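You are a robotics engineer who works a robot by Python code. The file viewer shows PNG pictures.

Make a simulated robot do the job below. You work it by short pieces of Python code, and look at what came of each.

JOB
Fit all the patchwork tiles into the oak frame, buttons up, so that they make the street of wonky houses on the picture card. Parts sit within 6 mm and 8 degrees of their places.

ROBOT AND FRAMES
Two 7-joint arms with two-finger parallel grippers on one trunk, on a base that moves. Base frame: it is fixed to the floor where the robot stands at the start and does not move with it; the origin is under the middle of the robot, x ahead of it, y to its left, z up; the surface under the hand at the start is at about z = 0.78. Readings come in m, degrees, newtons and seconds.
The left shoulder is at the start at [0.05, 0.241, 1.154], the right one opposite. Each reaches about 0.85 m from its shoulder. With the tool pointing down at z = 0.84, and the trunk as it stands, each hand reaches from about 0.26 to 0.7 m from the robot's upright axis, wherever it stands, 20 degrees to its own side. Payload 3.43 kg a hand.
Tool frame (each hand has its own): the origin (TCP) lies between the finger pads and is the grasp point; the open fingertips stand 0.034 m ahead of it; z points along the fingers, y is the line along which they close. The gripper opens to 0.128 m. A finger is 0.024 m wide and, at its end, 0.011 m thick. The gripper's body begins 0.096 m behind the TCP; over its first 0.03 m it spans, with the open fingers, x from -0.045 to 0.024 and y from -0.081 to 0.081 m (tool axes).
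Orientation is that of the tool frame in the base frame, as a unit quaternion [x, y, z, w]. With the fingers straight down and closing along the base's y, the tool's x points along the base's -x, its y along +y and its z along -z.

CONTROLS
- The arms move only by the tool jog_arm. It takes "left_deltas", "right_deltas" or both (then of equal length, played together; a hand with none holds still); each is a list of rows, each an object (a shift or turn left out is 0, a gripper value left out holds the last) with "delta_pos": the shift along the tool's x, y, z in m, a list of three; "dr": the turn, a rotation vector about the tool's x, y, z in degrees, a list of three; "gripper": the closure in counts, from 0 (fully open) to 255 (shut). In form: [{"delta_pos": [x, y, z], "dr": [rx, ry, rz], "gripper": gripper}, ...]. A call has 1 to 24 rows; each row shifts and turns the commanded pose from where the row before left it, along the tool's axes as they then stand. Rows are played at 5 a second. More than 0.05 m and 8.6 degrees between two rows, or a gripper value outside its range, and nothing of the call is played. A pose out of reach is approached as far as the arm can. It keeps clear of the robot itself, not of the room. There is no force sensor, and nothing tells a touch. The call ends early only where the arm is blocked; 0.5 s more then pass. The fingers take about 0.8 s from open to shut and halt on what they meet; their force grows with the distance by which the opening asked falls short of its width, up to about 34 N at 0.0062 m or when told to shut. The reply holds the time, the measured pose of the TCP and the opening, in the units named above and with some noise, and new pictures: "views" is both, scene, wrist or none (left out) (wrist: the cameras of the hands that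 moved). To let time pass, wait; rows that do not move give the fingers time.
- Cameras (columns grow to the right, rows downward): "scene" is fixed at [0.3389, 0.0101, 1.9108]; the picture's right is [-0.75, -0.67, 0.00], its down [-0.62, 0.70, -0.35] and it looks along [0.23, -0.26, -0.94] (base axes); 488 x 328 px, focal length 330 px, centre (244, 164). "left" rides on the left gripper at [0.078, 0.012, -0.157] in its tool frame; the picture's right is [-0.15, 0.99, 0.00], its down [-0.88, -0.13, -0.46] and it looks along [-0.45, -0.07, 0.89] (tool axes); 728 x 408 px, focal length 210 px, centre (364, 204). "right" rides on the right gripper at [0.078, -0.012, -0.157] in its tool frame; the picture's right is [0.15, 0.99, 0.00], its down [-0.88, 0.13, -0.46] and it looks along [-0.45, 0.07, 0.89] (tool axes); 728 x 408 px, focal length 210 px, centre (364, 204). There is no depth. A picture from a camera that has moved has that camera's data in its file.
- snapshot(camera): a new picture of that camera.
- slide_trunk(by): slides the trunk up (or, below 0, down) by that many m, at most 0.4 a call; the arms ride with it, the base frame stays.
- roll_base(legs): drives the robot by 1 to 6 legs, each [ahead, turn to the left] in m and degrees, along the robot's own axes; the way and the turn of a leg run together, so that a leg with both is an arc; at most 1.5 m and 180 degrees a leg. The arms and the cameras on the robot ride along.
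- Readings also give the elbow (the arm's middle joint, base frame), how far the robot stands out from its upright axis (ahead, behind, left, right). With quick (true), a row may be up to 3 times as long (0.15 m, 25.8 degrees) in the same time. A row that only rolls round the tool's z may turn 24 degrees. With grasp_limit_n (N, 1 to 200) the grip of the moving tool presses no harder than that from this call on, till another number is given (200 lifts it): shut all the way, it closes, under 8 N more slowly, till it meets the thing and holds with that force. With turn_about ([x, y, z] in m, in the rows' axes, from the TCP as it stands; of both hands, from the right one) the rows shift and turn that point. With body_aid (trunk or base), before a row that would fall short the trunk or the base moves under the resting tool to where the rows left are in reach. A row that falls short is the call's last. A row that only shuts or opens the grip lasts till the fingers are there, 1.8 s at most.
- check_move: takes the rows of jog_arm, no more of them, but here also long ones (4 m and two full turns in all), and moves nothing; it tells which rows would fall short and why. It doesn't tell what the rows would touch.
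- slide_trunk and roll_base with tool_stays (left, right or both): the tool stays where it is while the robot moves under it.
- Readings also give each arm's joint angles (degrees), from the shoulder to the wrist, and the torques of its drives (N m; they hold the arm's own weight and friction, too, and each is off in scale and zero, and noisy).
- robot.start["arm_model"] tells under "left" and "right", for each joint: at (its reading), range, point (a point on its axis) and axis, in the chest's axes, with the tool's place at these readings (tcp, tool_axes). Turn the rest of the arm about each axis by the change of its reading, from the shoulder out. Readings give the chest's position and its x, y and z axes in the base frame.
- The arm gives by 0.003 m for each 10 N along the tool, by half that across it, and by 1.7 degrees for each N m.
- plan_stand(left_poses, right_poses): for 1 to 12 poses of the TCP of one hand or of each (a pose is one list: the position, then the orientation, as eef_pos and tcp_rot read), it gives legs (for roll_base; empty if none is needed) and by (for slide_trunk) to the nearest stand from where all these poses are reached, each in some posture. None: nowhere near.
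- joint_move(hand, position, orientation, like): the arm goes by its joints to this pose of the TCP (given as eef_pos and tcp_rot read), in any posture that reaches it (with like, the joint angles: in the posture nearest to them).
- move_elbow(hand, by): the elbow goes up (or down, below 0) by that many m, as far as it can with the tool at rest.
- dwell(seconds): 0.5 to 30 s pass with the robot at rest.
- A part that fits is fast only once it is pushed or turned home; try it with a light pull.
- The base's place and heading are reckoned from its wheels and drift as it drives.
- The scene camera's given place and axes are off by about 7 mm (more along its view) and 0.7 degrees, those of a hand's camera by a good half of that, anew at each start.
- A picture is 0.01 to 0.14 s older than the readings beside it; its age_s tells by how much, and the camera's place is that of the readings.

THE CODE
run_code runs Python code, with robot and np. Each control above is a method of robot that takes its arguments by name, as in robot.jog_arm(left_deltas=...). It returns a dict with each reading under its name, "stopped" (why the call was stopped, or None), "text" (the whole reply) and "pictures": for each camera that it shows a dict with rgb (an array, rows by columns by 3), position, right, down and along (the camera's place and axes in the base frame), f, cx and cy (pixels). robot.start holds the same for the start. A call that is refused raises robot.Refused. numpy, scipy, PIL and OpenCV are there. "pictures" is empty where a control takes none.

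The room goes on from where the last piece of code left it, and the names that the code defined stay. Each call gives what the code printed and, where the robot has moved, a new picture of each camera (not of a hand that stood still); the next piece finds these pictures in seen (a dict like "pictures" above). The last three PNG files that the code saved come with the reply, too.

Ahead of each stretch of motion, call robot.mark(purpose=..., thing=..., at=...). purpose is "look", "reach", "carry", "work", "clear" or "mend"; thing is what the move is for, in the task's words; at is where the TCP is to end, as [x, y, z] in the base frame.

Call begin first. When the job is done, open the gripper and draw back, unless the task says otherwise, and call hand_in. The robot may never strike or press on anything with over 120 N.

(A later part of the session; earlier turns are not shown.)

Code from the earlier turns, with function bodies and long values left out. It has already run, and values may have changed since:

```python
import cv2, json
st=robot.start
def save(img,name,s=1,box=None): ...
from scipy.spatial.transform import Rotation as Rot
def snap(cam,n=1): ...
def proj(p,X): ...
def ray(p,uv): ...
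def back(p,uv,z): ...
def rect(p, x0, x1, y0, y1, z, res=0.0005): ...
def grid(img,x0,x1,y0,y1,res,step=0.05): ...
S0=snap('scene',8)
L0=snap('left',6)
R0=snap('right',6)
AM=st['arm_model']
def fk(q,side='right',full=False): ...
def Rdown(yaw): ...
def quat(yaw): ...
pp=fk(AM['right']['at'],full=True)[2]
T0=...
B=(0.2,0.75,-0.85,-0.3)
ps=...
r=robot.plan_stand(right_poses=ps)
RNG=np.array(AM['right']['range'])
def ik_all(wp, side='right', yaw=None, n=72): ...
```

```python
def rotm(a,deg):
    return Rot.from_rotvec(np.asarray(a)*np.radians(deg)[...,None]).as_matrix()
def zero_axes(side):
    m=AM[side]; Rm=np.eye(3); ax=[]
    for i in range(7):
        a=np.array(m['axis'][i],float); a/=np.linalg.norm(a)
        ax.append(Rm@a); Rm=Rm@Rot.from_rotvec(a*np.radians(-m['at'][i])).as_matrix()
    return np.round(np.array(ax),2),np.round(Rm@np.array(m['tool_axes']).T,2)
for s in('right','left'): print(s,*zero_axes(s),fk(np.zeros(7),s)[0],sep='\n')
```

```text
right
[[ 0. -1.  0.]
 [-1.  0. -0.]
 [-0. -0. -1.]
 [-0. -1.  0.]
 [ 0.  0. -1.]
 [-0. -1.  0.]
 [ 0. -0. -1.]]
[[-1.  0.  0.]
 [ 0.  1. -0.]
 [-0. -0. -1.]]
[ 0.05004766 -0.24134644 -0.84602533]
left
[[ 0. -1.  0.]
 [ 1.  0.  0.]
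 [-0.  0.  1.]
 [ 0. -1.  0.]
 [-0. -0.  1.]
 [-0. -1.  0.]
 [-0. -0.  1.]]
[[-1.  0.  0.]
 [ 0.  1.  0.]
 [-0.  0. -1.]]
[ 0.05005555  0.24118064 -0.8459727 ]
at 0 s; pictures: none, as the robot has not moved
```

```python
def Ry_(a):
    c,s=np.cos(a),np.sin(a); z=0*a; o=z+1
    return np.stack([np.stack([c,z,s],-1),np.stack([z,o,z],-1),np.stack([-s,z,c],-1)],-2)
def Rx_(a):
    c,s=np.cos(a),np.sin(a); z=0*a; o=z+1
    return np.stack([np.stack([o,z,z],-1),np.stack([z,c,-s],-1),np.stack([z,s,c],-1)],-2)
def Rz_(a):
    c,s=np.cos(a),np.sin(a); z=0*a; o=z+1
    return np.stack([np.stack([c,-s,z],-1),np.stack([s,c,z],-1),np.stack([z,z,o],-1)],-2)
wrap=lambda a:(np.asarray(a)+180)%360-180
def ikv(P,sw,yaw=0.,branch=0,flip=0):
    # right arm, P (...,3) in chest axes, sw swivel deg (0 up, 90 out)
    P=np.asarray(P,float); sw=np.radians(np.asarray(sw,float))[...,None]
    Sh=np.array([0.05,-0.2412,0]); W=P+[0,0,0.236]; l1,l2=0.31,0.30
    d=W-Sh; D=np.linalg.norm(d,axis=-1,keepdims=True); e=d/D; Dc=np.minimum(D,l1+l2-1e-6)
    a=(l1*l1-l2*l2+Dc*Dc)/(2*Dc); h=np.sqrt(np.maximum(l1*l1-a*a,0))
    up=np.array([0,0,1.])-e*e[...,2:3]; up/=np.linalg.norm(up,axis=-1,keepdims=True); out=np.cross(e,up)
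    E=a*e+h*(np.cos(sw)*up+np.sin(sw)*out); ua=E/l1; fa=(e*Dc-E)/l2
    q2=np.arcsin(np.clip(-ua[...,1],-1,1)); q1=np.arctan2(ua[...,0],-ua[...,2])
    if branch: q2=np.pi-q2; q1=q1+np.pi
    R=Ry_(-q1)@Rx_(-q2); f=np.einsum('...ji,...j->...i',R,fa)
    q3=-np.arctan2(f[...,1],f[...,0]); q4=np.arccos(np.clip(-f[...,2],-1,1))
    R=R@Rz_(-q3)@Ry_(-q4); f=-R[...,2,:]
    q5=-np.arctan2(f[...,1],f[...,0]); q6=np.arccos(np.clip(-f[...,2],-1,1))
    if flip: q5=q5+np.pi; q6=-q6
    R=R@Rz_(-q5)@Ry_(-q6)
    q7=np.arctan2(R[...,1,0],R[...,0,0])-np.radians(yaw)
    q=wrap(np.degrees(np.stack(np.broadcast_arrays(q1,q2,q3,q4,q5,q6,q7),-1)))
    return q,np.broadcast_to(D[...,0],q.shape[:-1]),E+Sh
def marg(q,n=6): return np.minimum(q[...,:n]-RNG[:n,0],RNG[:n,1]-q[...,:n]).min(-1)
print(ikv([0.3846,-0.3321,-0.1082],53,0,1)[0])
FP=[(0.60,-0.47),(0.53,-0.72),(0.37,-0.67),(0.445,-0.42),(0.41,-0.55),(0.57,-0.6)]
names=list(T0)+['f%d'%i for i in range(6)]
PTS=np.array([np.array(T0[k])+[0.008,0.008] for k in T0]+FP)
sws=np.arange(20,111,10.)
def evalstand(x,y,h,zc,zs=(0.825,0.87)):
    c,s=np.cos(np.radians(h)),np.sin(np.radians(h)); d=PTS-[x,y]
    out=[]
    for z in zs:
        P=np.stack([c*d[:,0]+s*d[:,1],-s*d[:,0]+c*d[:,1],np.full(len(d),z-zc)],-1)
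        q,D,E=ikv(P[:,None,:],sws[None,:])
        m=np.minimum(marg(q),(0.61-D)*500); out.append(m.max(1))
    return np.min(out,0)
V=np.array([np.cos(np.radians(-17.8)),np.sin(np.radians(-17.8))]); U=np.array([-V[1],V[0]])
res=[]
for v in(0.14,0.17,0.20,0.23):
    best=[]
    for h in range(-10,70,10):
        bb=(-99,)
        for u in np.arange(-0.1,0.35,0.025):
            for zc in(1.0,1.05,1.1,1.154,1.22):
                x,y=v*V+u*U; m=evalstand(x,y,h,zc)
                if m.min()>bb[0]: bb=(round(m.min(),1),h,round(u,3),zc,round(x,3),round(y,3),[names[i] for i in np.argsort(m)[:3]])
        print(v,[float(b) if not isinstance(b,list) else b for b in bb])
```

```text
[ -20.27485786  134.47602742   21.20447326  105.44913175  -50.76651997
   75.33847113 -153.32384983]
0.14 [-36.2, -10.0, 0.15, 1.1, 0.179, 0.1, ['cloud', 'f1', 'pinkwin']]
0.14 [-21.8, 0.0, 0.15, 1.1, 0.179, 0.1, ['f1', 'cloud', 'f3']]
0.14 [-9.2, 10.0, 0.125, 1.1, 0.172, 0.076, ['f1', 'f2', 'cloud']]
0.14 [-1.8, 20.0, 0.075, 1.154, 0.156, 0.029, ['f2', 'cloud', 'f4']]
0.14 [1.5, 30.0, 0.05, 1.22, 0.149, 0.005, ['f2', 'f1', 'f4']]
0.14 [0.1, 40.0, -0.025, 1.22, 0.126, -0.067, ['cloud', 'f2', 'tealwin']]
0.14 [-0.1, 50.0, -0.075, 1.22, 0.11, -0.114, ['f1', 'f2', 'cloud']]
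0.14 [-2.9, 60.0, -0.1, 1.22, 0.103, -0.138, ['f1', 'f2', 'tealwin']]
0.17 [-24.2, -10.0, 0.15, 1.1, 0.208, 0.091, ['cloud', 'f1', 'pinkwin']]
0.17 [-11.3, 0.0, 0.15, 1.1, 0.208, 0.091, ['f1', 'cloud', 'f2']]
0.17 [-1.8, 10.0, 0.1, 1.154, 0.192, 0.043, ['cloud', 'f2', 'tealwin']]
0.17 [4.1, 20.0, 0.075, 1.22, 0.185, 0.019, ['tealwin', 'f2', 'cloud']]
0.17 [0.5, 30.0, 0.025, 1.22, 0.17, -0.028, ['tealwin', 'f2', 'olive']]
0.17 [-0.8, 40.0, -0.05, 1.22, 0.147, -0.1, ['olive', 'tealwin', 'cloud']]
0.17 [-2.6, 50.0, -0.1, 1.22, 0.131, -0.147, ['olive', 'tealwin', 'f1']]
0.17 [-4.3, 60.0, -0.1, 1.22, 0.131, -0.147, ['tealwin', 'f1', 'olive']]
0.2 [-12.5, -10.0, 0.15, 1.1, 0.236, 0.082, ['cloud', 'f1', 'pinkwin']]
0.2 [-1.8, 0.0, 0.15, 1.1, 0.236, 0.082, ['f1', 'f2', 'tealwin']]
0.2 [2.7, 10.0, 0.1, 1.22, 0.221, 0.034, ['cloud', 'tealwin', 'olive']]
0.2 [0.2, 20.0, 0.05, 1.22, 0.206, -0.014, ['tealwin', 'olive', 'f2']]
0.2 [-2.5, 30.0, -0.0, 1.22, 0.19, -0.061, ['olive', 'tealwin', 'f2']]
0.2 [-5.0, 40.0, -0.075, 1.22, 0.167, -0.133, ['olive', 'cloud', 'tealwin']]
0.2 [-6.5, 50.0, -0.075, 1.22, 0.167, -0.133, ['olive', 'tealwin', 'f1']]
0.2 [-8.0, 60.0, -0.1, 1.22, 0.16, -0.156, ['tealwin', 'olive', 'f3']]
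0.23 [-6.9, -10.0, 0.175, 1.1, 0.272, 0.096, ['f1', 'cloud', 'tealwin']]
0.23 [1.0, 0.0, 0.125, 1.22, 0.257, 0.049, ['cloud', 'tealwin', 'f1']]
0.23 [0.6, 10.0, 0.075, 1.22, 0.242, 0.001, ['tealwin', 'olive', 'cloud']]
0.23 [-3.3, 20.0, 0.025, 1.22, 0.227, -0.047, ['olive', 'tealwin', 'f2']]
0.23 [-6.0, 30.0, -0.05, 1.22, 0.204, -0.118, ['olive', 'cloud', 'f3']]
0.23 [-7.7, 40.0, -0.1, 1.22, 0.188, -0.166, ['olive', 'f3', 'cloud']]
0.23 [-10.1, 50.0, -0.075, 1.22, 0.196, -0.142, ['olive', 'tealwin', 'f3']]
0.23 [-10.9, 60.0, -0.1, 1.22, 0.188, -0.166, ['tealwin', 'olive', 'f3']]
at 0 s; pictures: none, as the robot has not moved
```

```python
S0=snap('scene',16)
FW,FH=0.288,0.216
def card_rect(p,corn,W=FW,H=FH,res=0.00025,mg=0.015):
    dst=np.float32([[mg,mg],[mg+W,mg],[mg+W,mg+H],[mg,mg+H]])/res
    Hm=cv2.getPerspectiveTransform(np.float32(corn)-0.5,dst-0.5)
    return np.clip(cv2.warpPerspective(p['rgb'].astype(np.float32),Hm,(int((W+2*mg)/res),int((H+2*mg)/res)),flags=cv2.INTER_CUBIC),0,255)
cornS=[(222.75,39.75),(302.75,2.75),(310.6,65),(241.9,100.4)]
save(card_rect(S0,cornS),'a.png')
save(L0['rgb'],'b.png',7,(0,255,200,400))
```

```text
at 0 s; pictures: a.png, b.png
```

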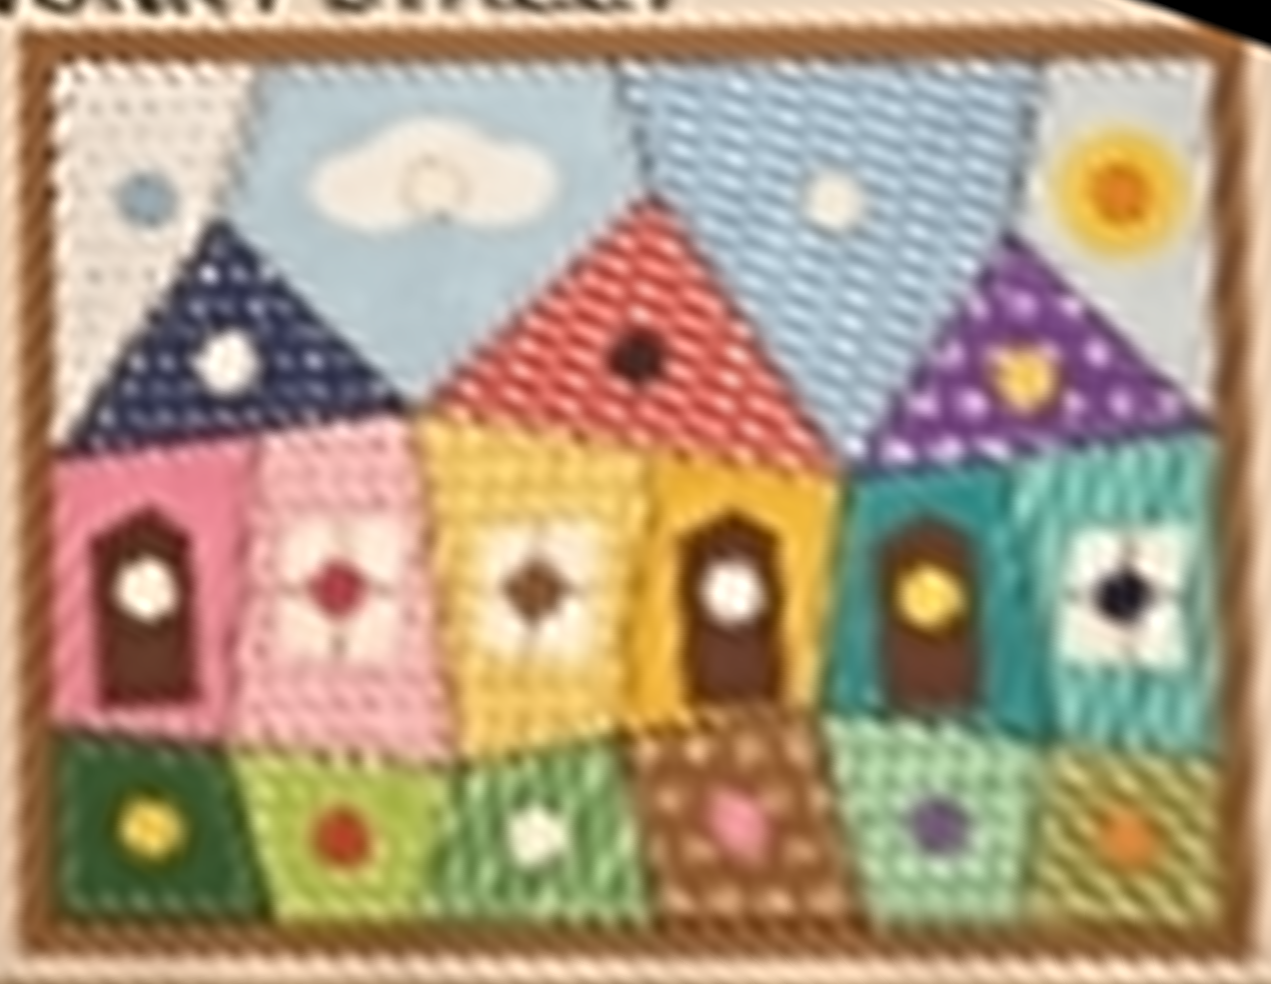

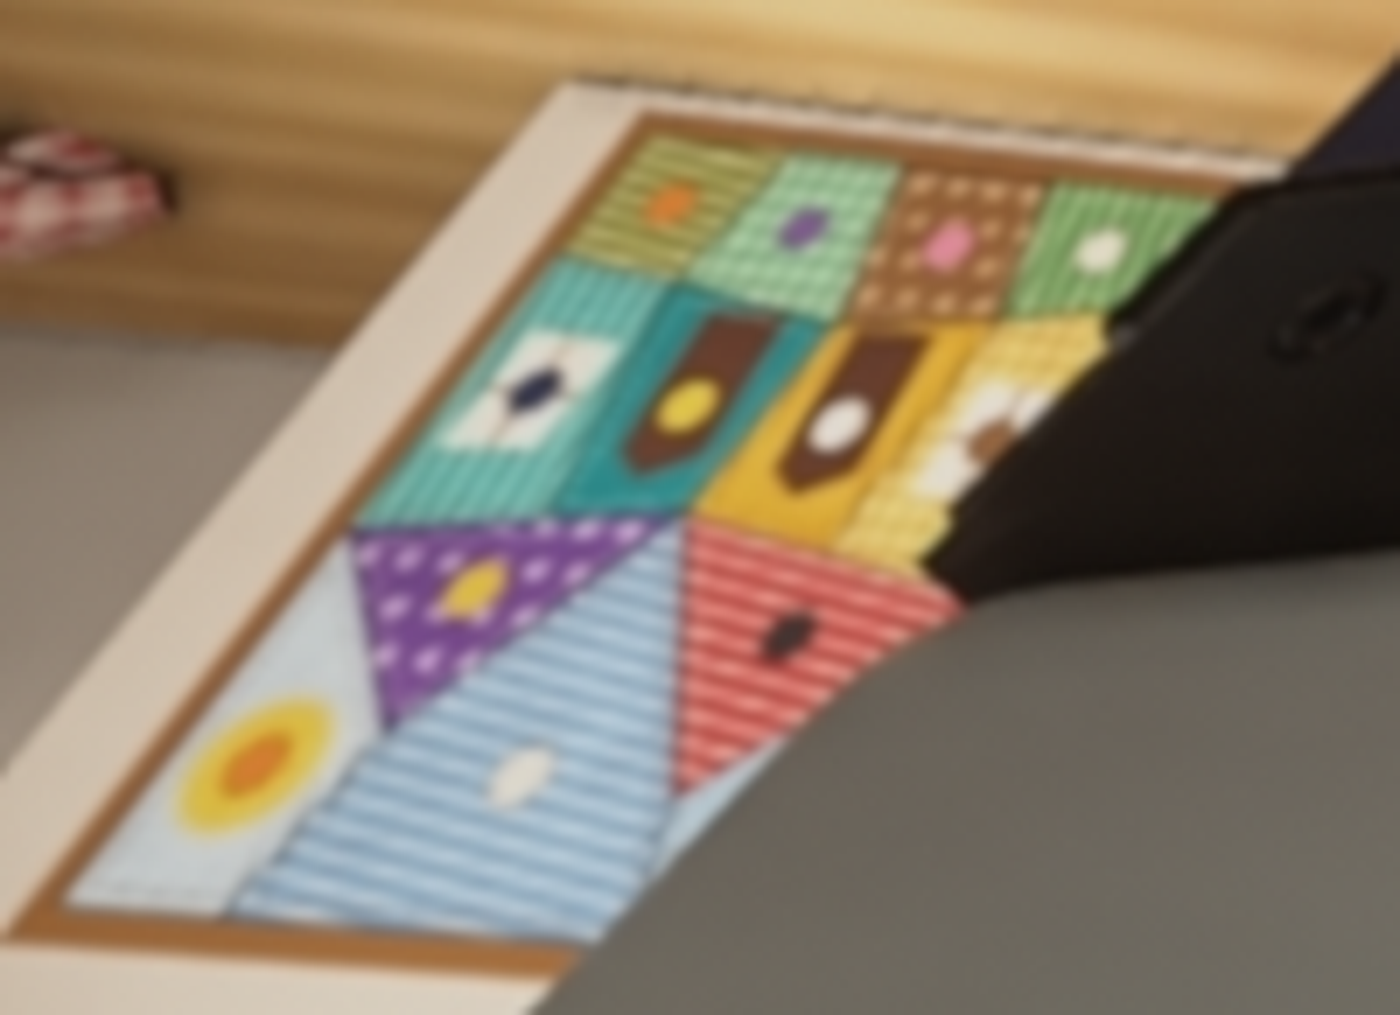

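```python
KP=dict(white=(146,199),cloud=(436,188),bstripe=(833,201),sun=(1120,192),navy=(226,362),red=(636,357),purple=(1024,377),pinkdoor=(147,590),pinkwin=(335,588),yelwin=(537,591),yeldoor=(733,594),tealdoor=(930,598),tealwin=(1123,597),dgreen=(151,828),lime=(341,838),gstripe=(537,833),brown=(738,822),mint=(938,827),olive=(1127,839))
BL=np.array([0.42,-0.402])
PL0={k:BL-U*(p[0]-56)/4000+V*(922-p[1])/4000 for k,p in KP.items()}
nm=list(T0); A=np.array([np.array(T0[k])+[0.008,0.008] for k in nm]); Bp=np.array([PL0[k] for k in nm])
def mside(PT,x,y,h,zc,side,branch=0,zs=(0.825,0.875)):
    c,s=np.cos(np.radians(h)),np.sin(np.radians(h)); d=PT-[x,y]; out=[]
    for z in zs:
        P=np.stack([c*d[:,0]+s*d[:,1],(-s*d[:,0]+c*d[:,1])*(1 if side=='right' else -1),np.full(len(d),z-zc)],-1)
        q,D,E=ikv(P[:,None,:],sws[None,:],branch=branch)
        out.append(np.minimum(marg(q),(0.61-D)*500).max(1))
    return np.min(out,0)
AB=np.vstack([A,Bp]); rows=[]
for v in(0.17,0.20,0.23,0.26):
  for h in range(-60,41,10):
    for u in np.arange(-0.45,0.3,0.025):
      for zc in(1.1,1.154,1.22):
        x,y=v*V+u*U
        mr=mside(AB,x,y,h,zc,'right').reshape(2,-1).min(0); ml=mside(AB,x,y,h,zc,'left').reshape(2,-1).min(0)
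        rows.append((v,h,u,zc,x,y,mr,ml))
for v in(0.17,0.20,0.23,0.26):
    rr=[r for r in rows if r[0]==v]
    for r in sorted(rr,key=lambda r:-np.maximum(r[6],r[7]).min())[:4]:
        m=np.maximum(r[6],r[7]); print('both',np.round(r[:6],3),round(m.min(),1),[nm[i] for i in np.argsort(m)[:3]],'R:',[nm[i] for i in range(19) if r[6][i]>r[7][i]])
    for j,n in((6,'R'),(7,'L')):
        r=max(rr,key=lambda r:np.sort(r[j])[1]); print(n,np.round(r[:6],3),[(nm[i],round(r[j][i])) for i in np.argsort(r[j])[:5]])
```

```text
both [1.70e-01 2.00e+01 7.50e-02 1.22e+00 1.85e-01 1.90e-02] 3.5 ['olive', 'tealwin', 'mint'] R: ['cloud', 'purple', 'bstripe', 'mint', 'red', 'pinkwin', 'white', 'tealdoor', 'dgreen', 'navy', 'lime', 'brown', 'yeldoor', 'gstripe', 'pinkdoor', 'sun', 'yelwin', 'tealwin', 'olive']
both [ 0.17  20.     0.1    1.22   0.192  0.043] 3.2 ['olive', 'tealwin', 'mint'] R: ['cloud', 'purple', 'bstripe', 'mint', 'red', 'pinkwin', 'white', 'tealdoor', 'dgreen', 'navy', 'lime', 'brown', 'yeldoor', 'gstripe', 'pinkdoor', 'sun', 'yelwin', 'tealwin', 'olive']
both [  0.17  -50.     -0.25    1.22    0.085  -0.29 ] 2.8 ['cloud', 'sun', 'tealwin'] R: []
both [  0.17  -60.     -0.25    1.22    0.085  -0.29 ] 1.7 ['cloud', 'dgreen', 'tealwin'] R: []
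R [ 0.17  10.     0.15   1.22   0.208  0.091] [('sun', -11), ('cloud', 8), ('tealwin', 9), ('brown', 10), ('mint', 10)]
L [  0.17  -40.     -0.3     1.154   0.07   -0.338] [('cloud', -10), ('gstripe', 7), ('pinkdoor', 8), ('tealwin', 8), ('dgreen', 10)]
both [ 0.2   10.     0.125  1.22   0.229  0.058] 3.4 ['tealwin', 'yelwin', 'sun'] R: ['cloud', 'purple', 'bstripe', 'mint', 'red', 'pinkwin', 'white', 'tealdoor', 'dgreen', 'navy', 'lime', 'brown', 'yeldoor', 'gstripe', 'pinkdoor', 'sun', 'yelwin', 'tealwin', 'olive']
both [0.2   0.    0.15  1.154 0.236 0.082] 3.3 ['sun', 'tealwin', 'cloud'] R: ['cloud', 'purple', 'bstripe', 'mint', 'red', 'pinkwin', 'white', 'tealdoor', 'dgreen', 'navy', 'lime', 'brown', 'yeldoor', 'gstripe', 'pinkdoor', 'sun', 'yelwin', 'tealwin', 'olive']
both [ 0.2   10.     0.1    1.22   0.221  0.034] 2.7 ['cloud', 'tealwin', 'olive'] R: ['cloud', 'purple', 'bstripe', 'mint', 'red', 'pinkwin', 'white', 'tealdoor', 'dgreen', 'navy', 'lime', 'brown', 'yeldoor', 'gstripe', 'pinkdoor', 'sun', 'yelwin', 'tealwin', 'olive']
both [  0.2   -40.     -0.275   1.22    0.106  -0.323] 2.3 ['cloud', 'sun', 'tealwin'] R: []
R [ 0.2   10.     0.125  1.22   0.229  0.058] [('tealwin', 3), ('yelwin', 7), ('sun', 7), ('olive', 8), ('mint', 8)]
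L [  0.2   -40.     -0.3     1.22    0.099  -0.347] [('cloud', -6), ('tealwin', 7), ('olive', 10), ('gstripe', 12), ('pinkdoor', 12)]
both [0.23  0.    0.15  1.22  0.265 0.073] 4.3 ['tealwin', 'sun', 'yelwin'] R: ['cloud', 'purple', 'bstripe', 'mint', 'red', 'pinkwin', 'white', 'tealdoor', 'dgreen', 'navy', 'lime', 'brown', 'yeldoor', 'gstripe', 'pinkdoor', 'sun', 'yelwin', 'tealwin', 'olive']
both [  0.23  -40.     -0.3     1.22    0.127  -0.356] 2.2 ['tealwin', 'cloud', 'olive'] R: []
both [  0.23  -30.     -0.3     1.1     0.127  -0.356] 1.9 ['sun', 'tealwin', 'gstripe'] R: []
both [  0.23  -40.     -0.275   1.22    0.135  -0.332] 1.6 ['tealwin', 'yelwin', 'olive'] R: []
R [  0.23  -10.      0.2     1.154   0.28    0.12 ] [('sun', -12), ('tealwin', 7), ('yelwin', 8), ('cloud', 10), ('purple', 12)]
L [  0.23  -40.     -0.275   1.22    0.135  -0.332] [('tealwin', 2), ('yelwin', 6), ('olive', 6), ('gstripe', 9), ('sun', 10)]
both [  0.26  -10.      0.175   1.154   0.301   0.087] 1.0 ['tealwin', 'yelwin', 'olive'] R: ['cloud', 'purple', 'bstripe', 'mint', 'red', 'pinkwin', 'white', 'tealdoor', 'dgreen', 'navy', 'lime', 'brown', 'yeldoor', 'gstripe', 'pinkdoor', 'sun', 'yelwin', 'tealwin', 'olive']
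both [0.26  0.    0.1   1.22  0.278 0.016] 0.8 ['tealwin', 'cloud', 'olive'] R: ['cloud', 'purple', 'bstripe', 'mint', 'red', 'pinkwin', 'white', 'tealdoor', 'dgreen', 'navy', 'lime', 'brown', 'yeldoor', 'gstripe', 'pinkdoor', 'sun', 'yelwin', 'tealwin', 'olive']
both [  0.26  -30.     -0.3     1.22    0.156  -0.365] 0.7 ['sun', 'tealwin', 'olive'] R: []
both [  0.26  -10.      0.15    1.154   0.293   0.063] 0.6 ['cloud', 'tealwin', 'dgreen'] R: ['cloud', 'purple', 'bstripe', 'mint', 'red', 'pinkwin', 'white', 'tealdoor', 'dgreen', 'navy', 'lime', 'brown', 'yeldoor', 'gstripe', 'pinkdoor', 'sun', 'yelwin', 'tealwin', 'olive']
R [  0.26  -10.      0.2     1.22    0.309   0.111] [('sun', -9), ('tealwin', 6), ('yelwin', 7), ('cloud', 11), ('dgreen', 12)]
L [  0.26  -30.     -0.35    1.22    0.141  -0.413] [('cloud', -8), ('tealwin', 5), ('olive', 5), ('pinkwin', 10), ('yelwin', 13)]
at 0 s; pictures: none, as the robot has not moved
```

```python
sws=np.arange(20,101,10.)
def mside2(PT,x,y,h,zc,zs=(0.825,0.875)):
    c,s=np.cos(np.radians(h)),np.sin(np.radians(h)); d=PT-[x,y]; out=[]
    for z in zs:
        P=np.stack([c*d[:,0]+s*d[:,1],(-s*d[:,0]+c*d[:,1]),np.full(len(d),z-zc)],-1)
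        q,D,E=ikv(P[:,None,:],sws[None,:])
        out.append(np.minimum(np.minimum(marg(q),(0.61-D)*500),85-q[...,1]).max(1))
    return np.min(out,0)
outp=[]
for h in range(-10,51,5):
  hd=np.array([np.cos(np.radians(h)),np.sin(np.radians(h))])
  for v in(0.19,0.22,0.25):
    best=(-99,)
    for u in np.arange(0.0,0.35,0.025):
      for zc in(1.154,1.2):
        p1=v*V+u*U; m1=mside2(AB,*p1,h,zc).reshape(2,-1).min(0)
        for d in(0.06,0.1,0.14,0.18):
            p2=p1-d*hd; m2=mside2(AB,*p2,h,zc).reshape(2,-1).min(0); m=np.maximum(m1,m2)
            if m.min()>best[0]: best=(round(m.min(),1),h,v,round(u,3),zc,d,np.round(p1,3),[nm[i] for i in np.argsort(m)[:3]],[nm[i] for i in range(19) if m1[i]>m2[i]])
    print(*best)
```

```text
-15.4 -10 0.19 0.175 1.154 0.06 [0.234 0.109] ['sun', 'cloud', 'pinkwin'] ['cloud', 'purple', 'bstripe', 'mint', 'pinkwin', 'dgreen', 'lime', 'brown', 'gstripe', 'sun', 'tealwin']
-5.5 -10 0.22 0.175 1.154 0.18 [0.263 0.099] ['sun', 'cloud', 'tealwin'] ['cloud', 'purple', 'bstripe', 'mint', 'red', 'pinkwin', 'white', 'tealdoor', 'dgreen', 'yeldoor', 'sun', 'tealwin', 'olive']
4.0 -10 0.25 0.175 1.154 0.1 [0.292 0.09 ] ['sun', 'purple', 'mint'] ['cloud', 'purple', 'bstripe', 'mint', 'pinkwin', 'tealdoor', 'dgreen', 'yeldoor', 'pinkdoor', 'sun', 'olive']
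-9.0 -5 0.19 0.15 1.154 0.18 [0.227 0.085] ['cloud', 'sun', 'tealwin'] ['cloud', 'purple', 'bstripe', 'mint', 'red', 'pinkwin', 'white', 'tealdoor', 'dgreen', 'sun', 'tealwin', 'olive']
2.3 -5 0.22 0.15 1.154 0.06 [0.255 0.076] ['cloud', 'purple', 'tealwin'] ['cloud', 'pinkwin', 'tealdoor', 'yeldoor', 'pinkdoor', 'sun', 'yelwin', 'tealwin']
6.5 -5 0.25 0.15 1.2 0.1 [0.284 0.066] ['dgreen', 'cloud', 'tealwin'] ['cloud', 'purple', 'red', 'pinkwin', 'tealdoor', 'dgreen', 'navy', 'yeldoor', 'pinkdoor', 'sun']
0.1 0 0.19 0.15 1.154 0.06 [0.227 0.085] ['sun', 'cloud', 'purple'] ['cloud', 'purple', 'red', 'pinkwin', 'tealdoor', 'navy', 'pinkdoor', 'sun', 'tealwin']
5.1 0 0.22 0.15 1.2 0.1 [0.255 0.076] ['sun', 'dgreen', 'tealwin'] ['cloud', 'purple', 'bstripe', 'red', 'pinkwin', 'tealdoor', 'navy', 'pinkdoor', 'sun']
6.5 0 0.25 0.15 1.2 0.1 [0.284 0.066] ['pinkwin', 'sun', 'dgreen'] ['cloud', 'purple', 'bstripe', 'red', 'pinkwin', 'white', 'navy', 'sun']
1.7 5 0.19 0.125 1.154 0.1 [0.219 0.061] ['pinkwin', 'sun', 'mint'] ['cloud', 'purple', 'bstripe', 'red', 'pinkwin', 'navy', 'sun']
4.9 5 0.22 0.125 1.2 0.1 [0.248 0.052] ['pinkwin', 'dgreen', 'mint'] ['cloud', 'purple', 'bstripe', 'red', 'pinkwin', 'white', 'navy', 'sun']
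3.8 5 0.25 0.15 1.2 0.1 [0.284 0.066] ['brown', 'mint', 'gstripe'] ['cloud', 'bstripe', 'white', 'sun']
2.9 10 0.19 0.125 1.2 0.1 [0.219 0.061] ['pinkwin', 'mint', 'olive'] ['cloud', 'purple', 'bstripe', 'pinkwin', 'white', 'navy', 'sun']
1.6 10 0.22 0.15 1.2 0.1 [0.255 0.076] ['mint', 'brown', 'gstripe'] ['cloud', 'bstripe', 'white', 'sun']
2.0 10 0.25 0.175 1.2 0.14 [0.292 0.09 ] ['sun', 'brown', 'mint'] ['cloud', 'bstripe', 'sun']
-0.6 15 0.19 0.1 1.2 0.1 [0.211 0.037] ['olive', 'pinkwin', 'mint'] ['cloud', 'purple', 'pinkwin', 'white', 'sun']
-2.3 15 0.22 0.15 1.2 0.1 [0.255 0.076] ['mint', 'olive', 'brown'] ['cloud', 'sun']
-2.1 15 0.25 0.175 1.2 0.14 [0.292 0.09 ] ['mint', 'olive', 'brown'] ['cloud', 'sun']
-3.3 20 0.19 0.1 1.2 0.14 [0.211 0.037] ['pinkwin', 'olive', 'mint'] ['cloud', 'purple', 'pinkwin']
-3.7 20 0.22 0.15 1.2 0.14 [0.255 0.076] ['olive', 'mint', 'brown'] ['cloud']
-3.6 20 0.25 0.175 1.2 0.18 [0.292 0.09 ] ['olive', 'mint', 'brown'] ['cloud']
-4.4 25 0.19 0.0 1.2 0.14 [ 0.181 -0.058] ['dgreen', 'purple', 'olive'] ['cloud', 'purple', 'bstripe', 'pinkwin', 'white', 'dgreen']
-4.9 25 0.22 0.175 1.2 0.18 [0.263 0.099] ['olive', 'mint', 'brown'] ['cloud']
-5.7 25 0.25 0.125 1.2 0.18 [0.276 0.043] ['olive', 'pinkwin', 'mint'] ['cloud']
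-5.8 30 0.19 0.0 1.2 0.14 [ 0.181 -0.058] ['purple', 'dgreen', 'olive'] ['cloud', 'purple', 'pinkwin', 'white', 'dgreen']
-6.5 30 0.22 0.025 1.2 0.14 [ 0.217 -0.043] ['olive', 'dgreen', 'pinkwin'] ['cloud', 'pinkwin', 'dgreen']
-6.6 30 0.25 0.05 1.2 0.18 [ 0.253 -0.029] ['pinkwin', 'olive', 'dgreen'] ['cloud', 'pinkwin', 'dgreen']
-7.0 35 0.19 0.025 1.2 0.14 [ 0.189 -0.034] ['olive', 'mint', 'pinkwin'] ['cloud', 'pinkwin']
-7.0 35 0.22 0.05 1.2 0.18 [ 0.225 -0.02 ] ['olive', 'pinkwin', 'mint'] ['cloud', 'pinkwin']
-7.0 35 0.25 0.025 1.2 0.18 [ 0.246 -0.053] ['olive', 'pinkwin', 'mint'] ['cloud', 'pinkwin', 'dgreen']
-7.5 40 0.19 0.05 1.2 0.18 [ 0.196 -0.01 ] ['olive', 'pinkwin', 'mint'] ['cloud', 'pinkwin']
-7.4 40 0.22 0.025 1.2 0.18 [ 0.217 -0.043] ['olive', 'pinkwin', 'mint'] ['cloud', 'pinkwin', 'dgreen']
-7.2 40 0.25 0.0 1.2 0.18 [ 0.238 -0.076] ['olive', 'tealwin', 'mint'] ['cloud', 'pinkwin', 'dgreen']
-7.7 45 0.19 0.025 1.2 0.18 [ 0.189 -0.034] ['olive', 'tealwin', 'pinkwin'] ['cloud', 'pinkwin']
-7.4 45 0.22 0.0 1.2 0.18 [ 0.209 -0.067] ['olive', 'tealwin', 'cloud'] ['cloud', 'pinkwin', 'dgreen']
-7.5 45 0.25 0.0 1.2 0.18 [ 0.238 -0.076] ['tealwin', 'cloud', 'olive'] ['cloud', 'pinkwin', 'dgreen', 'lime', 'gstripe']
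-7.8 50 0.19 0.0 1.2 0.18 [ 0.181 -0.058] ['tealwin', 'cloud', 'olive'] ['cloud', 'pinkwin']
-7.8 50 0.22 0.0 1.2 0.18 [ 0.209 -0.067] ['tealwin', 'cloud', 'purple'] ['cloud', 'pinkwin', 'dgreen', 'lime']
-7.7 50 0.25 0.0 1.2 0.18 [ 0.238 -0.076] ['cloud', 'sun', 'tealwin'] ['cloud', 'pinkwin', 'lime', 'gstripe']
at 0 s; pictures: none, as the robot has not moved
```

```python
def mside3(PT,x,y,h,zc,sg,zs=(0.825,0.875)):
    c,s=np.cos(np.radians(h)),np.sin(np.radians(h)); d=PT-[x,y]; out=[]
    for z in zs:
        P=np.stack([c*d[:,0]+s*d[:,1],sg*(-s*d[:,0]+c*d[:,1]),np.full(len(d),z-zc)],-1)
        q,D,E=ikv(P[:,None,:],sws[None,:])
        out.append(np.minimum(np.minimum(marg(q),(0.61-D)*500),85-q[...,1]).max(1))
    return np.min(out,0).reshape(2,-1).min(0)
for v in(0.17,0.20,0.23):
  for u in np.arange(-0.35,0.11,0.05):
    p=v*V+u*U; hs=range(-55,21,5); zc=1.154
    MR={h:mside3(AB,*p,h,zc,1) for h in hs}; ML={h:mside3(AB,*p,h,zc,-1) for h in hs}
    b=max(((np.maximum(MR[a],ML[c]).min(),a,c) for a in hs for c in hs))
    m=np.maximum(MR[b[1]],ML[b[2]])
    print(v,round(u,2),np.round(p,3),np.round(b,1),[(nm[i],round(m[i])) for i in np.argsort(m)[:3]],'L:',[nm[i] for i in range(19) if ML[b[2]][i]>MR[b[1]][i]])
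```

```text
0.17 -0.35 [ 0.055 -0.385] [-25.4  20.  -50. ] [('cloud', -25), ('gstripe', -10), ('pinkdoor', -9)] L: ['cloud', 'purple', 'bstripe', 'mint', 'red', 'pinkwin', 'white', 'tealdoor', 'dgreen', 'navy', 'brown', 'gstripe', 'pinkdoor', 'sun', 'olive']
0.17 -0.3 [ 0.07  -0.338] [ -8.  20. -45.] [('cloud', -8), ('gstripe', -8), ('pinkdoor', -7)] L: ['cloud', 'purple', 'bstripe', 'mint', 'red', 'pinkwin', 'white', 'dgreen', 'navy', 'lime', 'brown', 'yeldoor', 'gstripe', 'pinkdoor', 'tealwin', 'olive']
0.17 -0.25 [ 0.085 -0.29 ] [ -0.  15. -35.] [('purple', 0), ('gstripe', 1), ('cloud', 2)] L: ['cloud', 'purple', 'bstripe', 'mint', 'red', 'pinkwin', 'white', 'dgreen', 'navy', 'lime', 'brown', 'yeldoor', 'gstripe', 'pinkdoor', 'yelwin', 'olive']
0.17 -0.2 [ 0.101 -0.242] [ -6.7  20.  -45. ] [('gstripe', -7), ('dgreen', -6), ('pinkdoor', -5)] L: ['cloud', 'purple', 'bstripe', 'mint', 'red', 'pinkwin', 'white', 'tealdoor', 'dgreen', 'navy', 'lime', 'brown', 'yeldoor', 'gstripe', 'pinkdoor', 'tealwin', 'olive']
0.17 -0.15 [ 0.116 -0.195] [ -8.3  20.  -50. ] [('dgreen', -8), ('gstripe', -8), ('tealwin', -7)] L: ['cloud', 'purple', 'bstripe', 'mint', 'red', 'pinkwin', 'white', 'tealdoor', 'dgreen', 'navy', 'lime', 'brown', 'yeldoor', 'gstripe', 'olive']
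0.17 -0.1 [ 0.131 -0.147] [-14.4  20.  -35. ] [('purple', -14), ('cloud', -11), ('olive', -10)] L: ['cloud', 'pinkwin', 'white', 'dgreen', 'navy', 'lime', 'gstripe']
0.17 -0.05 [ 0.147 -0.1  ] [ -8.7  15.  -50. ] [('olive', -9), ('mint', -8), ('purple', -7)] L: ['cloud', 'pinkwin', 'dgreen', 'lime', 'brown', 'yelwin']
0.17 -0.0 [ 0.162 -0.052] [ -8.4  10.  -55. ] [('cloud', -8), ('dgreen', -8), ('olive', -7)] L: ['cloud', 'pinkwin', 'dgreen', 'lime', 'yelwin']
0.17 0.05 [ 0.177 -0.004] [-9.6 15.  20. ] [('olive', -10), ('mint', -9), ('brown', -9)] L: []
0.17 0.1 [0.192 0.043] [-7.9 10.  20. ] [('olive', -8), ('mint', -8), ('brown', -7)] L: []
0.2 -0.35 [ 0.083 -0.394] [-15.6  20.  -45. ] [('cloud', -16), ('gstripe', -9), ('pinkdoor', -9)] L: ['cloud', 'purple', 'bstripe', 'mint', 'pinkwin', 'white', 'tealdoor', 'dgreen', 'navy', 'brown', 'gstripe', 'pinkdoor', 'sun', 'olive']
0.2 -0.3 [ 0.099 -0.347] [ -2.7  20.  -35. ] [('gstripe', -3), ('pinkdoor', -2), ('cloud', -2)] L: ['cloud', 'purple', 'bstripe', 'mint', 'red', 'pinkwin', 'white', 'tealdoor', 'dgreen', 'navy', 'lime', 'brown', 'yeldoor', 'gstripe', 'pinkdoor', 'sun', 'tealwin', 'olive']
0.2 -0.25 [ 0.114 -0.299] [ -2.5  20.  -35. ] [('gstripe', -2), ('pinkdoor', -1), ('dgreen', 0)] L: ['cloud', 'purple', 'bstripe', 'mint', 'red', 'pinkwin', 'white', 'tealdoor', 'dgreen', 'lime', 'brown', 'yeldoor', 'gstripe', 'pinkdoor', 'tealwin', 'olive']
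0.2 -0.2 [ 0.129 -0.252] [ -5.5  20.  -40. ] [('gstripe', -6), ('tealwin', -5), ('dgreen', -5)] L: ['cloud', 'purple', 'bstripe', 'mint', 'red', 'pinkwin', 'white', 'tealdoor', 'dgreen', 'navy', 'lime', 'brown', 'yeldoor', 'gstripe', 'pinkdoor', 'tealwin', 'olive']
0.2 -0.15 [ 0.145 -0.204] [ -9.3  20.  -50. ] [('dgreen', -9), ('gstripe', -9), ('white', -4)] L: ['cloud', 'purple', 'bstripe', 'mint', 'red', 'pinkwin', 'white', 'tealdoor', 'dgreen', 'navy', 'lime', 'brown', 'yeldoor', 'gstripe', 'tealwin', 'olive']
0.2 -0.1 [ 0.16  -0.156] [-10.1  15.  -55. ] [('dgreen', -10), ('purple', -9), ('olive', -9)] L: ['cloud', 'purple', 'mint', 'red', 'pinkwin', 'white', 'tealdoor', 'dgreen', 'navy', 'lime', 'brown', 'yeldoor']
0.2 -0.05 [ 0.175 -0.109] [ -8.  10. -45.] [('olive', -8), ('purple', -7), ('mint', -7)] L: ['cloud', 'pinkwin', 'white', 'dgreen', 'navy', 'lime', 'yelwin']
0.2 -0.0 [ 0.19  -0.061] [ -8.5  10.  -55. ] [('olive', -8), ('mint', -8), ('brown', -7)] L: ['cloud', 'pinkwin', 'lime', 'yelwin']
0.2 0.05 [ 0.206 -0.014] [-8.8 10.  20. ] [('olive', -9), ('mint', -8), ('cloud', -8)] L: []
0.2 0.1 [0.221 0.034] [-6.7  5.  20. ] [('olive', -7), ('mint', -6), ('brown', -6)] L: []
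0.23 -0.35 [ 0.112 -0.404] [ -7.9  20.  -40. ] [('gstripe', -8), ('pinkdoor', -8), ('sun', -7)] L: ['cloud', 'purple', 'bstripe', 'mint', 'pinkwin', 'white', 'tealdoor', 'dgreen', 'navy', 'lime', 'brown', 'yeldoor', 'gstripe', 'pinkdoor', 'sun', 'olive']
0.23 -0.3 [ 0.127 -0.356] [ -0.6  20.  -25. ] [('cloud', -1), ('sun', -1), ('tealwin', -1)] L: ['cloud', 'purple', 'bstripe', 'mint', 'red', 'pinkwin', 'white', 'tealdoor', 'dgreen', 'navy', 'lime', 'brown', 'yeldoor', 'gstripe', 'pinkdoor', 'yelwin', 'tealwin', 'olive']
0.23 -0.25 [ 0.143 -0.308] [ -3.3  10.  -30. ] [('sun', -3), ('purple', -2), ('olive', -2)] L: ['cloud', 'purple', 'bstripe', 'mint', 'red', 'pinkwin', 'white', 'dgreen', 'navy', 'lime', 'brown', 'yeldoor', 'gstripe', 'pinkdoor']
0.23 -0.2 [ 0.158 -0.261] [ -7.1  20.  -40. ] [('gstripe', -7), ('dgreen', -7), ('pinkdoor', -6)] L: ['cloud', 'purple', 'bstripe', 'mint', 'red', 'pinkwin', 'white', 'tealdoor', 'dgreen', 'navy', 'lime', 'brown', 'yeldoor', 'gstripe', 'pinkdoor', 'tealwin', 'olive']
0.23 -0.15 [ 0.173 -0.213] [-10.  20. -50.] [('dgreen', -10), ('gstripe', -10), ('white', -6)] L: ['cloud', 'purple', 'bstripe', 'mint', 'red', 'pinkwin', 'white', 'tealdoor', 'dgreen', 'lime', 'brown', 'yeldoor', 'gstripe', 'tealwin', 'olive']
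0.23 -0.1 [ 0.188 -0.166] [ -9.7  15.  -35. ] [('olive', -10), ('mint', -9), ('tealwin', -8)] L: ['cloud', 'pinkwin', 'white', 'dgreen', 'navy', 'lime', 'gstripe', 'pinkdoor', 'yelwin']
0.23 -0.05 [ 0.204 -0.118] [ -7.8   5.  -45. ] [('purple', -8), ('dgreen', -7), ('olive', -7)] L: ['cloud', 'pinkwin', 'white', 'dgreen', 'navy', 'lime', 'gstripe']
0.23 -0.0 [ 0.219 -0.07 ] [ -8.1   5.  -50. ] [('dgreen', -8), ('olive', -8), ('mint', -7)] L: ['cloud', 'pinkwin', 'dgreen', 'navy', 'lime']
0.23 0.05 [ 0.234 -0.023] [-8.8  5.  20. ] [('cloud', -9), ('olive', -8), ('mint', -8)] L: []
0.23 0.1 [0.25  0.025] [-5.3  0.  20. ] [('olive', -5), ('mint', -5), ('brown', -5)] L: []
at 0 s; pictures: none, as the robot has not moved
```

```python
def rows_from(p0,R0_,poses,grips=None):
    rows=[]; p=np.array(p0,float); R=np.array(R0_)
    for i,(pp,RR) in enumerate(poses):
        d=R.T@(np.array(pp)-p); rv=Rot.from_matrix(R.T@RR).as_rotvec(degrees=True)
        row={'delta_pos':[float(x) for x in d],'dr':[float(x) for x in rv]}
        if grips is not None and grips[i] is not None: row['gripper']=int(grips[i])
        rows.append(row); p=np.array(pp); R=RR
    return rows
def tochest(p,x,y,h):
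    c,s=np.cos(np.radians(h)),np.sin(np.radians(h)); d=np.array(p[:2])-[x,y]
    return [c*d[0]+s*d[1],-s*d[0]+c*d[1]]
pR=np.array(st['right_eef_pos']); RR=Rot.from_quat(st['right_tcp_rot']).as_matrix()
for stand,tl in(((0.184,0.075,-5),['olive','yeldoor','tealwin','yelwin','gstripe']),((0.284,0.066,-5),['cloud','dgreen','sun'])):
  for k in tl:
    a=tochest(A[nm.index(k)],*stand); b=tochest(PL0[k],*stand)
    poses=[(a+[0.9],Rdown(-60)),(a+[0.825],Rdown(-60)),(a+[0.87],Rdown(-60)),(b+[0.87],Rdown(-150)),(b+[0.825],Rdown(-150))]
    r=robot.check_move(right_deltas=rows_from(pR,RR,poses)); print(k,np.round(a,2),np.round(b,2),r['text'].replace('\n',' | '))
print(r.keys())
```

```text
olive [ 0.32 -0.35] [ 0.24 -0.72] every row is in reach
yeldoor [ 0.43 -0.38] [ 0.32 -0.64] every row is in reach
tealwin [ 0.33 -0.27] [ 0.3  -0.73] every row is in reach
yelwin [ 0.35 -0.18] [ 0.33 -0.59] every row is in reach
gstripe [0.42 0.07] [ 0.27 -0.58] right hand would fall short: row 1, 2, 3, 4 (row 1: joint 1, 2 at its end (1 is at the shoulder); short by 0.195 m and 28.0 degrees; another posture of the arm reaches the last pose; with body_aid the robot looks for a place from which the rows are in reach)
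cloud [0.55 0.05] [ 0.33 -0.59] right hand would fall short: row 1, 2, 3, 4 (row 1: joint 1, 2 at its end (1 is at the shoulder); short by 0.222 m and 31.0 degrees; another posture of the arm reaches the last pose; with body_aid the robot looks for a place from which the rows are in reach)
dgreen [0.35 0.14] [ 0.19 -0.48] right hand would fall short: row 1, 2, 3, 4, 5 (row 1: joint 1, 2 at its end (1 is at the shoulder); short by 0.25 m and 30.0 degrees; another posture of the arm reaches the last pose; with body_aid the robot looks for a place from which the rows are in reach)
sun [ 0.27 -0.11] [ 0.3  -0.75] right hand would fall short: row 1, 2, 3 (row 1: joint 1, 2 at its end (1 is at the shoulder); short by 0.012 m and 2.0 degrees; another posture of the arm reaches the last pose; with body_aid the robot looks for a place from which the rows are in reach)
dict_keys(['stopped', 'text', 'right hand would fall short', 'pictures'])
at 0 s; pictures: scene
```

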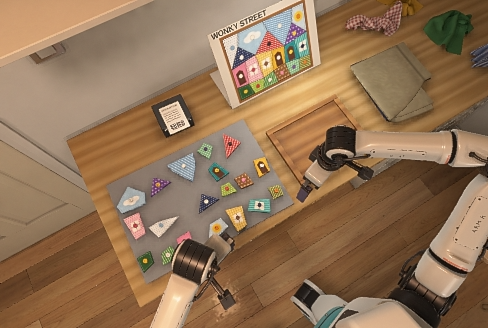

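```python
sws=np.arange(0,111,7.5)
def mside4(PT,x,y,h,zc,br,zs=(0.825,0.875)):
    c,s=np.cos(np.radians(h)),np.sin(np.radians(h)); d=PT-[x,y]; out=[]
    for z in zs:
        P=np.stack([c*d[:,0]+s*d[:,1],(-s*d[:,0]+c*d[:,1]),np.full(len(d),z-zc)],-1)
        q,D,E=ikv(P[:,None,:],sws[None,:],branch=br)
        out.append(np.minimum(np.minimum(np.minimum(marg(q),(0.61-D)*500),np.abs(90-q[...,1])-5),q[...,5]-15).max(1))
    return np.min(out,0).reshape(2,-1)
print(' '*28,*['%7s'%n[:7] for n in nm])
for s in((0.12,0,0,1.154,1),(0.16,0.0,0,1.154,1),(0.184,0.075,-5,1.154,1),(0.184,0.075,-5,1.154,0),(0.2,0.05,0,1.154,0),(0.2,0.05,0,1.22,0),(0.2,0.0,0,1.154,0),(0.284,0.066,-5,1.154,0),(0.284,0.066,-5,1.2,0),(0.27,0.07,0,1.154,0),(0.27,0.07,0,1.2,0),(0.29,0.13,-5,1.154,0),(0.25,0.07,5,1.154,0)):
    m=mside4(AB,*s); print('%28s'%str(s),*['%3d/%3d'%(a,b) for a,b in m.T])
```

```text
cloud  purple bstripe    mint     red pinkwin   white tealdoo  dgreen    navy    lime   brown yeldoor gstripe pinkdoo     sun  yelwin tealwin   olive
      (0.12, 0, 0, 1.154, 1) -132/  5 -139/ 10 -148/  0 -32/ 23 -13/ 14 -126/ 25 -127/  5 -15/ 24 -116/ 22 -18/ 13  -8/ 23  -2/ 23   4/ 24 -120/ 22 -127/ 21 -17/-13  -9/ 23   0/ 22  11/ 24
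    (0.16, 0.0, 0, 1.154, 1) -131/ 13 -138/ 21 -29/ 12 -19/ 21  -8/ 25 -124/ 24 -126/ 12 -11/ 23 -113/ 21 -15/ 21  -6/ 22   0/ 21   7/ 23 -119/ 22 -32/ 23 -16/  0  -8/ 22   1/ 24  14/ 23
(0.184, 0.075, -5, 1.154, 1) -131/  3 -139/ -5 -25/ -9 -18/ 25  -8/ 11 -124/ 23 -129/  7  -7/ 20 -117/ 23 -12/ 15  -3/ 21   3/ 24   9/ 24 -123/ 23 -26/ 24 -11/-38  -1/ 24   9/ 12  20/ 21
(0.184, 0.075, -5, 1.154, 0) -30/ 15  -2/ 10  13/ 16  17/ 16  35/  9  -9/  9  21/ 18  38/  6   3/ 13  38/ 12  35/ 15  30/ 14  20/  8  19/ 15  31/ 10  34/ -7  23/  9  19/  5  14/ 13
    (0.2, 0.05, 0, 1.154, 0) -17/  8  12/  7  31/  6  36/ 10  35/  9   2/ 15  26/ 10  36/ 17   7/ 15  37/  9  33/ 10  23/ 11  15/ 17  22/ 12  33/ 14  27/  8  16/ 16  10/ 14  12/ 10
     (0.2, 0.05, 0, 1.22, 0) -23/ 14   5/ 12  23/ 12  29/ 19  36/ 14  -6/ 20  24/ 16  40/ 18   5/ 22  40/ 16  35/ 18  24/ 16  19/ 20  21/ 16  33/ 19  31/  3  20/ 21  14/ 15  17/ 18
     (0.2, 0.0, 0, 1.154, 0) -28/  9   5/ 11  27/  7  36/  9  36/ 10 -11/ 15  16/ 12  37/ 18  -4/ 15  39/ 10  35/ 11  31/ 11  17/ 16  12/  8  25/ 13  33/  6  19/ 17  10/ 18   9/  7
(0.284, 0.066, -5, 1.154, 0)  10/  9  32/ 12  38/  7  37/  6  28/ 12  12/ 15  28/ 10  34/ 16   8/  7  30/ 12  23/  7  18/  7  12/ 16  20/  8  31/ 16  14/  5   4/ 16   0/ 16   3/  6
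  (0.284, 0.066, -5, 1.2, 0)   7/ 13  31/ 11  38/ 11  38/ 11  29/ 15  11/ 21  27/ 14  35/ 20   8/ 12  32/ 16  25/ 10  20/ 12  16/ 19  20/  9  31/ 20  17/  9   6/ 19   2/ 17   6/ 11
   (0.27, 0.07, 0, 1.154, 0)  18/ 11  37/ 14  38/ 11  36/  0  22/ 18  19/ 13  33/ 11  29/ 10  14/  3  28/ 16  21/  4  15/  1  12/ 10  26/  3  32/ 11  12/  3   2/ 11  -1/ 10   3/  0
     (0.27, 0.07, 0, 1.2, 0)  13/ 14  38/ 14  38/ 12  37/  6  23/ 18  18/ 14  33/ 15  30/ 15  14/  7  30/ 19  24/  6  18/  6  16/ 15  26/  7  34/ 17  15/  8   5/ 13   1/ 16   6/  7
  (0.29, 0.13, -5, 1.154, 0)  23/  7  37/  4  38/  6  36/ 10  23/  9  24/ 17  38/  8  27/ 13  20/ 10  27/ 11  20/  9  14/  9  11/ 17  31/  9  25/ 17   9/-11   2/ 18   2/  8  11/ 13
   (0.25, 0.07, 5, 1.154, 0)  19/ 14  37/ 14  37/ 14  31/ -2  18/ 15  25/  9  38/ 13  23/  2  20/  3  27/ 17  19/  0  13/ -1  13/  4  31/ -1  31/  9  12/  8   2/  6  -1/  2   4/ -2
at 0 s; pictures: none, as the robot has not moved
```

```python
robot.mark(purpose='reach',thing='patchwork tiles on the mat',at=[0.586,-0.272,1.045])
r=robot.roll_base(legs=[[0.106,33.4],[0.106,-33.4]])
print(r['text'])
last=r
S1=snap('scene',8); L1=snap('left',6); R1=snap('right',6)
```

```text
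time: 3.8
left_eef_pos: [0.6409, 0.0994, 1.0969]
left_tcp_rot: [0.003, 1.0, -0.001, 0.0]
left_width: 0.1281
left_joint angles: [116.1, 17.2, -91.6, 86.1, -65.5, 97.6, -109.7]
left_joint torques: [16.07, 0.84, 7.6, -1.81, 0.01, -0.18, 0.03]
left_elbow: [0.5237, 0.3724, 1.2852]
right_eef_pos: [0.5828, -0.2732, 1.045]
right_tcp_rot: [0.003, 1.0, 0.0, 0.0]
right_width: 0.1281
right_joint angles: [-17.2, 129.1, 22.1, 113.3, -55.2, 76.4, -147.4]
right_joint torques: [7.81, 7.54, 4.64, -3.29, -0.01, -0.03, -0.02]
right_elbow: [0.3263, -0.4159, 1.3401]
trunk travel left (down, up): [-0.325, 0.076]
robot x, y, heading: [0.201, 0.0607, -0.4]
stands out: [0.484, 0.28, 0.372, 0.551]
chest position: [0.2008, 0.0609, 1.1534]
chest axes: [[1.0, -0.0073, 0.0002], [0.0073, 1.0, -0.0004], [-0.0002, 0.0004, 1.0]]
at 4 s; pictures: scene, right, left
```

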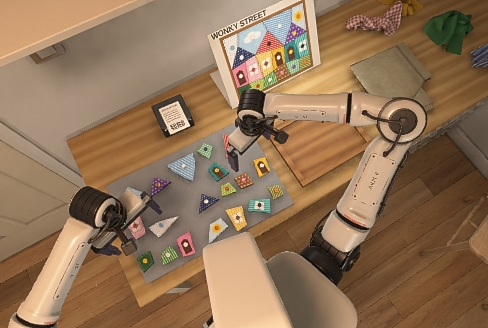

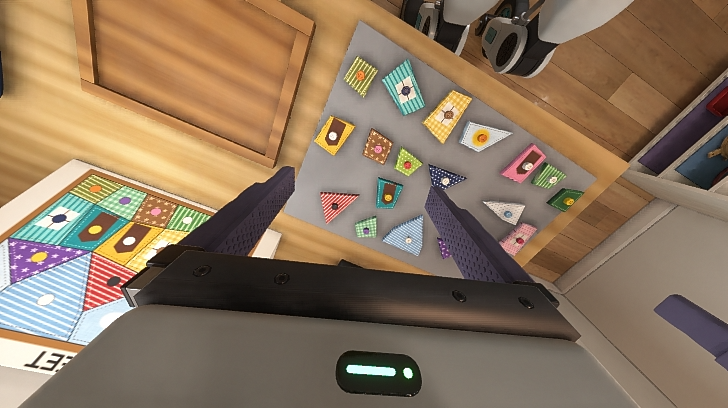

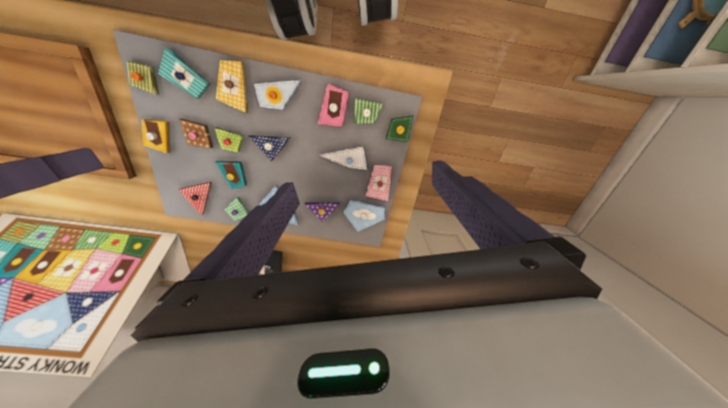

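```python
save(R1['rgb'],'a.png',5,(300,20,600,270))
save(R1['rgb'],'b.png',6,(0,150,240,380))
save(L1['rgb'],'c.png',7,(0,205,190,385))
for p in(R1,L1): print({a:b for a,b in p.items() if a not in('rgb','reply')})
```

```text
{'position': array([ 0.5059, -0.2862,  1.2006]), 'right': array([-1.389e-01,  9.903e-01, -9.000e-04]), 'down': array([0.8813, 0.124 , 0.456 ]), 'along': array([ 0.4517,  0.0625, -0.89  ]), 'f': 209.9, 'cx': 364.0, 'cy': 204.0, 'age_s': 0.035}
{'position': array([0.5642, 0.1109, 1.2529]), 'right': array([ 0.1523,  0.9883, -0.0018]), 'down': array([ 0.8794, -0.1346,  0.4567]), 'along': array([ 0.4511, -0.0711, -0.8896]), 'f': 209.9, 'cx': 364.0, 'cy': 204.0, 'age_s': 0.041}
at 4 s; pictures: a.png, b.png, c.png
```

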